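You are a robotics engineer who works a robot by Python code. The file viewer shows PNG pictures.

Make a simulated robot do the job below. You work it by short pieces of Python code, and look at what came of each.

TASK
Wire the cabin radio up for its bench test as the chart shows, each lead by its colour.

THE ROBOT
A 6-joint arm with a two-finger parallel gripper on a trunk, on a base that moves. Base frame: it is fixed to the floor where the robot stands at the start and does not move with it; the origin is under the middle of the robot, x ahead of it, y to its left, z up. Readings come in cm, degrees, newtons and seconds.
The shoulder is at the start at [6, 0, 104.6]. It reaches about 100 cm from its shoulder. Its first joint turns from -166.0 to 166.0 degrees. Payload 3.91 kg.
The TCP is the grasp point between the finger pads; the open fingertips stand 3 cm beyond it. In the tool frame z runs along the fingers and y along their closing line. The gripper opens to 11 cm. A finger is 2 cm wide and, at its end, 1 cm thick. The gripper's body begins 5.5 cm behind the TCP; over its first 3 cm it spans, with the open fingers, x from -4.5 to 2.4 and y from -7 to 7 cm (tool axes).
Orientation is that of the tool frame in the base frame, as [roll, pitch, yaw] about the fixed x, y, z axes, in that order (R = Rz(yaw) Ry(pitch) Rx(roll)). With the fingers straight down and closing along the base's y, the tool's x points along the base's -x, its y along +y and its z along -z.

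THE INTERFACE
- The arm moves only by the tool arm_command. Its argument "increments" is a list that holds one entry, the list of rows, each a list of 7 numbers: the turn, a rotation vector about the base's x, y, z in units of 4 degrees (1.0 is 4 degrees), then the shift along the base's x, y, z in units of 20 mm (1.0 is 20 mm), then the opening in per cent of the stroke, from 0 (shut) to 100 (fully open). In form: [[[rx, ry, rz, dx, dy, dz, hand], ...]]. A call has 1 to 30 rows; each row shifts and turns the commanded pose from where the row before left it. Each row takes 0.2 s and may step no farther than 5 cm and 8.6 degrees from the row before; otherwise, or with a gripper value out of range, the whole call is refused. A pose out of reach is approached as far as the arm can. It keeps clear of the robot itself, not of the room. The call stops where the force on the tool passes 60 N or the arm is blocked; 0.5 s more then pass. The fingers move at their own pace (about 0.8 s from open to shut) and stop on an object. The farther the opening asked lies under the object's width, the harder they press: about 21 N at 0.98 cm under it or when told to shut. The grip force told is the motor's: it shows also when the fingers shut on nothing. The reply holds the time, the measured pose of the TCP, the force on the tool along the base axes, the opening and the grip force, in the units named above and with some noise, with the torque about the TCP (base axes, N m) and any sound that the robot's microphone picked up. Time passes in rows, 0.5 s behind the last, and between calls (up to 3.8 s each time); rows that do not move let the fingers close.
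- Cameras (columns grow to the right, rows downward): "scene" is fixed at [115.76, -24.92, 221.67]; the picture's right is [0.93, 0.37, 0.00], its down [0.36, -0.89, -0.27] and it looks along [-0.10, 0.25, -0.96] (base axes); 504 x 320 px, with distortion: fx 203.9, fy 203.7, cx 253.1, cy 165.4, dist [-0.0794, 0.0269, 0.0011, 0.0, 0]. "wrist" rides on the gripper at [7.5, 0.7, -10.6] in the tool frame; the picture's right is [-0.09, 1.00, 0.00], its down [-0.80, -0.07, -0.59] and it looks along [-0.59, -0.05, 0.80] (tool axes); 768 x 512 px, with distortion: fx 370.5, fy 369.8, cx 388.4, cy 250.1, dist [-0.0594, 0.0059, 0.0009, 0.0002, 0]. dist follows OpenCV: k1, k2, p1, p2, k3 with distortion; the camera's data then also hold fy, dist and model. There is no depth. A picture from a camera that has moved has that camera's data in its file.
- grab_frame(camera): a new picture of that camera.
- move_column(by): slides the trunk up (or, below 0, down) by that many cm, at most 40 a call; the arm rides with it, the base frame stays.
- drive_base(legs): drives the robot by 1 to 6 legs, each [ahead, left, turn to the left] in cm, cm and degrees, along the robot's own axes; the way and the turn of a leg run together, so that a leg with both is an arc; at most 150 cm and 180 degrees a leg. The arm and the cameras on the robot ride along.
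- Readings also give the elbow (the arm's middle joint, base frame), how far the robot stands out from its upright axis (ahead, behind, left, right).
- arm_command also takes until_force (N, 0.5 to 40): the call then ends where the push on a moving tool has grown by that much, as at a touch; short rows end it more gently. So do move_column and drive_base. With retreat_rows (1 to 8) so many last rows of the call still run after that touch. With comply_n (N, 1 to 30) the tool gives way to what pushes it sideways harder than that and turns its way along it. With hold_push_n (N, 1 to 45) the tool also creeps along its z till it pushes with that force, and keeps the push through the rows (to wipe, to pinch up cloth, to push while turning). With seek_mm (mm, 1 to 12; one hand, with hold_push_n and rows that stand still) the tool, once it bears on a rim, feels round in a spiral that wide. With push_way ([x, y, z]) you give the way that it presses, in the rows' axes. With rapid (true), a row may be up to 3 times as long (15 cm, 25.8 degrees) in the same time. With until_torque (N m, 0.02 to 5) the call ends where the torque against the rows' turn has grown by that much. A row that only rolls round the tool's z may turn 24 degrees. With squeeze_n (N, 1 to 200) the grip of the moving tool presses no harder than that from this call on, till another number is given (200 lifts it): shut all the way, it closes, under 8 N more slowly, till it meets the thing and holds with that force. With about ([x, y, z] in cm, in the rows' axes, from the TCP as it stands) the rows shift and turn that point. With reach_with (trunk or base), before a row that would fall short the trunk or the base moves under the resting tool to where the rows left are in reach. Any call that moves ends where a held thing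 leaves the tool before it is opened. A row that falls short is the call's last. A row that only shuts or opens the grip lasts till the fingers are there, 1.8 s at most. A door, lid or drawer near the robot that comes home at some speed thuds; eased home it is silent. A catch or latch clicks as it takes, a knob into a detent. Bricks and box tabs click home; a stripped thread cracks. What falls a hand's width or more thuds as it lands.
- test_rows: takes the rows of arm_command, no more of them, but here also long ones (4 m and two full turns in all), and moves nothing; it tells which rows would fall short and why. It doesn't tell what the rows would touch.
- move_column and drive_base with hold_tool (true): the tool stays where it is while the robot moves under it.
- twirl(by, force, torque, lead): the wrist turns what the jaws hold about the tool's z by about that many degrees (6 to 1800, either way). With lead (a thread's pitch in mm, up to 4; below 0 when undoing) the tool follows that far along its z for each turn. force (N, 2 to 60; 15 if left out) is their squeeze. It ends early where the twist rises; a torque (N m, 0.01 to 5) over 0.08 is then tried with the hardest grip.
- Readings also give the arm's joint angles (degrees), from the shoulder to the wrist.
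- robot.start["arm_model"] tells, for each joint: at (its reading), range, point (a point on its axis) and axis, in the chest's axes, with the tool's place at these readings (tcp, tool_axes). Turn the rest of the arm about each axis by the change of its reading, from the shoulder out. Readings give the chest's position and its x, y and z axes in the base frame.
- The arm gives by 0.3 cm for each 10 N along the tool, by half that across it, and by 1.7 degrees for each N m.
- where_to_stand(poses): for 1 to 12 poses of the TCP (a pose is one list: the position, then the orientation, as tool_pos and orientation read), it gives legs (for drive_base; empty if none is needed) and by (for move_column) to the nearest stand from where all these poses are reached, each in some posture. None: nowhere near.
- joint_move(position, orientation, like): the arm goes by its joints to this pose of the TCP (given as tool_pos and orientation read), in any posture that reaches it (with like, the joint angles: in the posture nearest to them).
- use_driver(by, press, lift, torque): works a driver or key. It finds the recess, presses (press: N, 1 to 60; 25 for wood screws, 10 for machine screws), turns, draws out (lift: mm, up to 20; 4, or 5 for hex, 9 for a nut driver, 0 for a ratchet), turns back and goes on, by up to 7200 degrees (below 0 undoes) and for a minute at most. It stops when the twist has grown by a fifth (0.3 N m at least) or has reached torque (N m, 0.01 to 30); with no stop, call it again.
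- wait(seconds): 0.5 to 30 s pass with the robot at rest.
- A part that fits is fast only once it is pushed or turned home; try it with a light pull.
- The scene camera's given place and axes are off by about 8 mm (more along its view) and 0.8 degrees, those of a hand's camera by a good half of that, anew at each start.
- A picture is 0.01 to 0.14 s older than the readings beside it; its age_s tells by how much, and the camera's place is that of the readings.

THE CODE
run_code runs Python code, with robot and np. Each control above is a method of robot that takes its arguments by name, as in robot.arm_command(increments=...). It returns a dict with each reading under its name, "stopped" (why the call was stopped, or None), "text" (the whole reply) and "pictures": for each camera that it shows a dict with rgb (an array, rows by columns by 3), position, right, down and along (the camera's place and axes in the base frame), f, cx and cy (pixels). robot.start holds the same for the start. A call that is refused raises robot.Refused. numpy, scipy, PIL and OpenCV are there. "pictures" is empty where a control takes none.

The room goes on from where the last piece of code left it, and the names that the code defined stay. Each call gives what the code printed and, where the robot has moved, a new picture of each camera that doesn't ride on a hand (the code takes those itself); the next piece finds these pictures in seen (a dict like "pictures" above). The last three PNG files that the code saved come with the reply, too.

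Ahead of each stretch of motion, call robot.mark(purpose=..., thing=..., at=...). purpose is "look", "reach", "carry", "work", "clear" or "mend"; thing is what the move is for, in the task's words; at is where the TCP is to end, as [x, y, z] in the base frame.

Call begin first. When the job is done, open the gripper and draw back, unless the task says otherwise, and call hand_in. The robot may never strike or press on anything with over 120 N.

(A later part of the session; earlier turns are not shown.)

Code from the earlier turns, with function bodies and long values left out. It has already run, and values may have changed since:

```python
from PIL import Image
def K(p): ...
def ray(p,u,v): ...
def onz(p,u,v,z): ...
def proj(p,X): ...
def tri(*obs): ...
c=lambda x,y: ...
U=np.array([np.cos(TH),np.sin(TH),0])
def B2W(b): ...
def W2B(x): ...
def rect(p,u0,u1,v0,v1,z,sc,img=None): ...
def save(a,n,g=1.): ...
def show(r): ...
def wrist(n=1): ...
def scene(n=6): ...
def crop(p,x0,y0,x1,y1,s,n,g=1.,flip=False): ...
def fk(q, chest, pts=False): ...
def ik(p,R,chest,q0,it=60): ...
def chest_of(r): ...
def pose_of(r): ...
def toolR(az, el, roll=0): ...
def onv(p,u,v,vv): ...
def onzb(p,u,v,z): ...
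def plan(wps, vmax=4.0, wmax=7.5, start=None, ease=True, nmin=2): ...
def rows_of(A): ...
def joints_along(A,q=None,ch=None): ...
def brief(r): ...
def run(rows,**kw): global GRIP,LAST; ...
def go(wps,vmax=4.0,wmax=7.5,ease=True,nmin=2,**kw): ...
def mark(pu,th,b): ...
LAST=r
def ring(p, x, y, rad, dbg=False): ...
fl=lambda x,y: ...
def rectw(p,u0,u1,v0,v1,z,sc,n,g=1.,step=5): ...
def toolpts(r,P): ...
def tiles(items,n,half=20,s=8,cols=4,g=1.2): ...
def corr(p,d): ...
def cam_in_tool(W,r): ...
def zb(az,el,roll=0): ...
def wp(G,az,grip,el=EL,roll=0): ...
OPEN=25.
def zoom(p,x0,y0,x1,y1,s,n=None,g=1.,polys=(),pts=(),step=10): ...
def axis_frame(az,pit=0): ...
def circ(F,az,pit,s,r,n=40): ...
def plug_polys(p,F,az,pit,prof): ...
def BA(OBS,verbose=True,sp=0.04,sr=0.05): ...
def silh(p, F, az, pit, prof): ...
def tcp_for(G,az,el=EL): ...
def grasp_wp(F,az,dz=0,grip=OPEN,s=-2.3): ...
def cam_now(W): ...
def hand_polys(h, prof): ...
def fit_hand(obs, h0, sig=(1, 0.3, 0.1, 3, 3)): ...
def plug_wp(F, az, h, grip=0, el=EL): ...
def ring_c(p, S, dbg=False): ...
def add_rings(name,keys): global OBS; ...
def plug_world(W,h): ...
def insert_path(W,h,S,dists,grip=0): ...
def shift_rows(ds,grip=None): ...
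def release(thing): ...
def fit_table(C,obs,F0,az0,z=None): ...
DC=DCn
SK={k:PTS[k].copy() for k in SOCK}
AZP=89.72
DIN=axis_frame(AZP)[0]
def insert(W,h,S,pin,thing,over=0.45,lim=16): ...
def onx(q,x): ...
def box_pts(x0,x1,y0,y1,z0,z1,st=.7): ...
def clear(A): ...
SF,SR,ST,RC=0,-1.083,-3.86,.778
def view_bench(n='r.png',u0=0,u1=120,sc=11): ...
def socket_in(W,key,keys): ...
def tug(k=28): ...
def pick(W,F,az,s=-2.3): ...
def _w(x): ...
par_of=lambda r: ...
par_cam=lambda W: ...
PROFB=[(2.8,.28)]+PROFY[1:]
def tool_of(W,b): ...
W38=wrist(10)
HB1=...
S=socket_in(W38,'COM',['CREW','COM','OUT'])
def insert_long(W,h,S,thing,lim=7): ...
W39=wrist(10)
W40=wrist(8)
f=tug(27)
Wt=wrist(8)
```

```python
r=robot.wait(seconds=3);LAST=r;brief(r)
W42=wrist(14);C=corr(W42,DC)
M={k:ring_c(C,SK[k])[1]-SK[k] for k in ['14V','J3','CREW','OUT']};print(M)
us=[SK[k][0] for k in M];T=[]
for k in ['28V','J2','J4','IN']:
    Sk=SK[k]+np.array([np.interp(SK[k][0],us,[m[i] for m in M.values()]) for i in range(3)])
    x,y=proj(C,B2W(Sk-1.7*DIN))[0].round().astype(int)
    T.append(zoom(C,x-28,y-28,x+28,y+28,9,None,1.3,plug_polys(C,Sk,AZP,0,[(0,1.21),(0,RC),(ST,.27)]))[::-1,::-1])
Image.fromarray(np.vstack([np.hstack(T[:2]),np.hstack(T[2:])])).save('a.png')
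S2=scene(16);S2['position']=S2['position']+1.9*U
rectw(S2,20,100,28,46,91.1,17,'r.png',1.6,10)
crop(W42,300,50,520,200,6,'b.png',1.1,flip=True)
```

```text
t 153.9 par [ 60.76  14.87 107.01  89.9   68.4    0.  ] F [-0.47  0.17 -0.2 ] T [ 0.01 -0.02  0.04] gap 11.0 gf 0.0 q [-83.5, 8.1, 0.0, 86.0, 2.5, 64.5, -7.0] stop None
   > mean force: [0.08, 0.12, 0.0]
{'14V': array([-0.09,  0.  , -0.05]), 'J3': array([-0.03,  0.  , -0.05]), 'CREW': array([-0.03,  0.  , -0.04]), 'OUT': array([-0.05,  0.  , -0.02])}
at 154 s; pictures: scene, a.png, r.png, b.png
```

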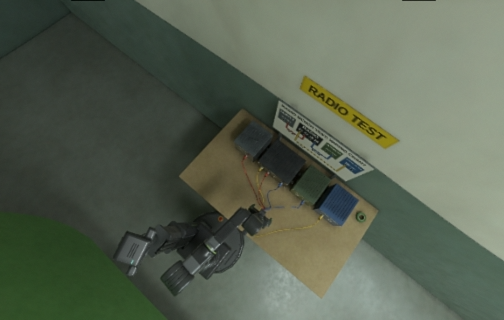

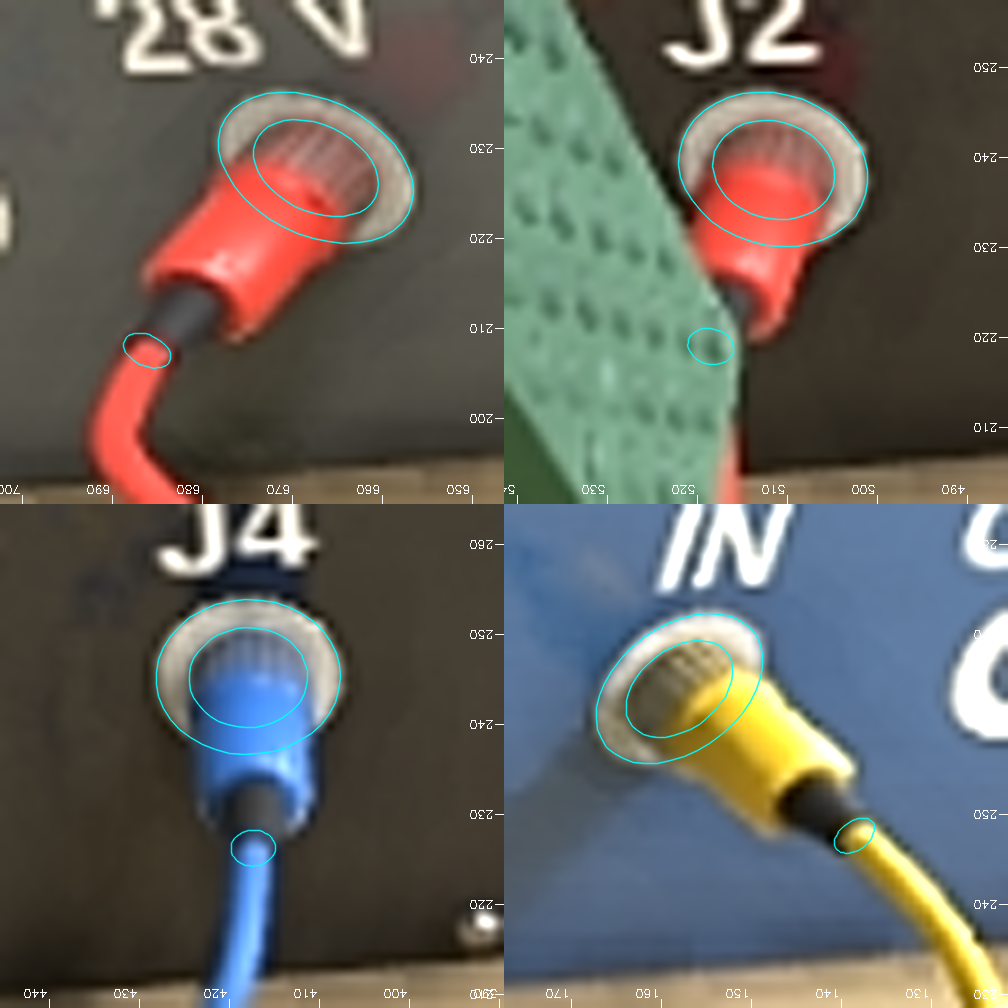

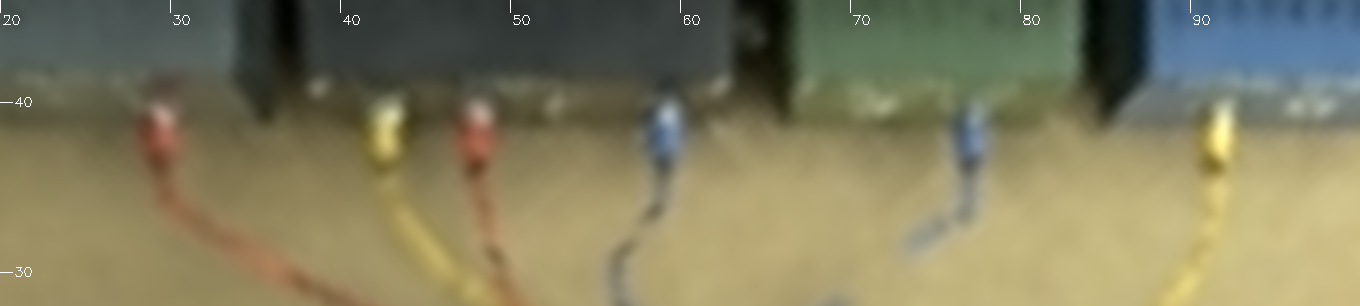

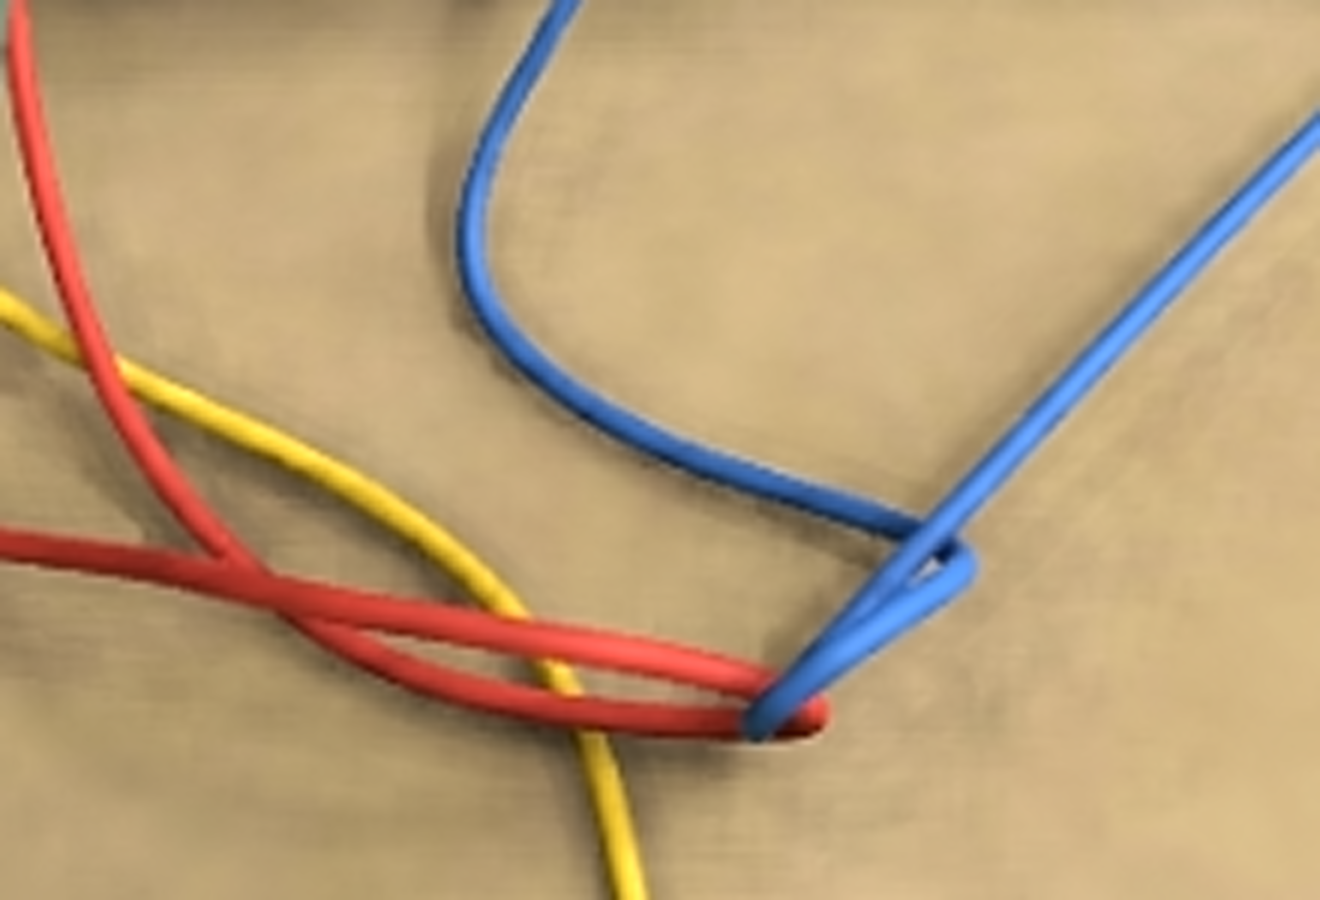

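Request:
hand_in()

```text
Handed in.
```

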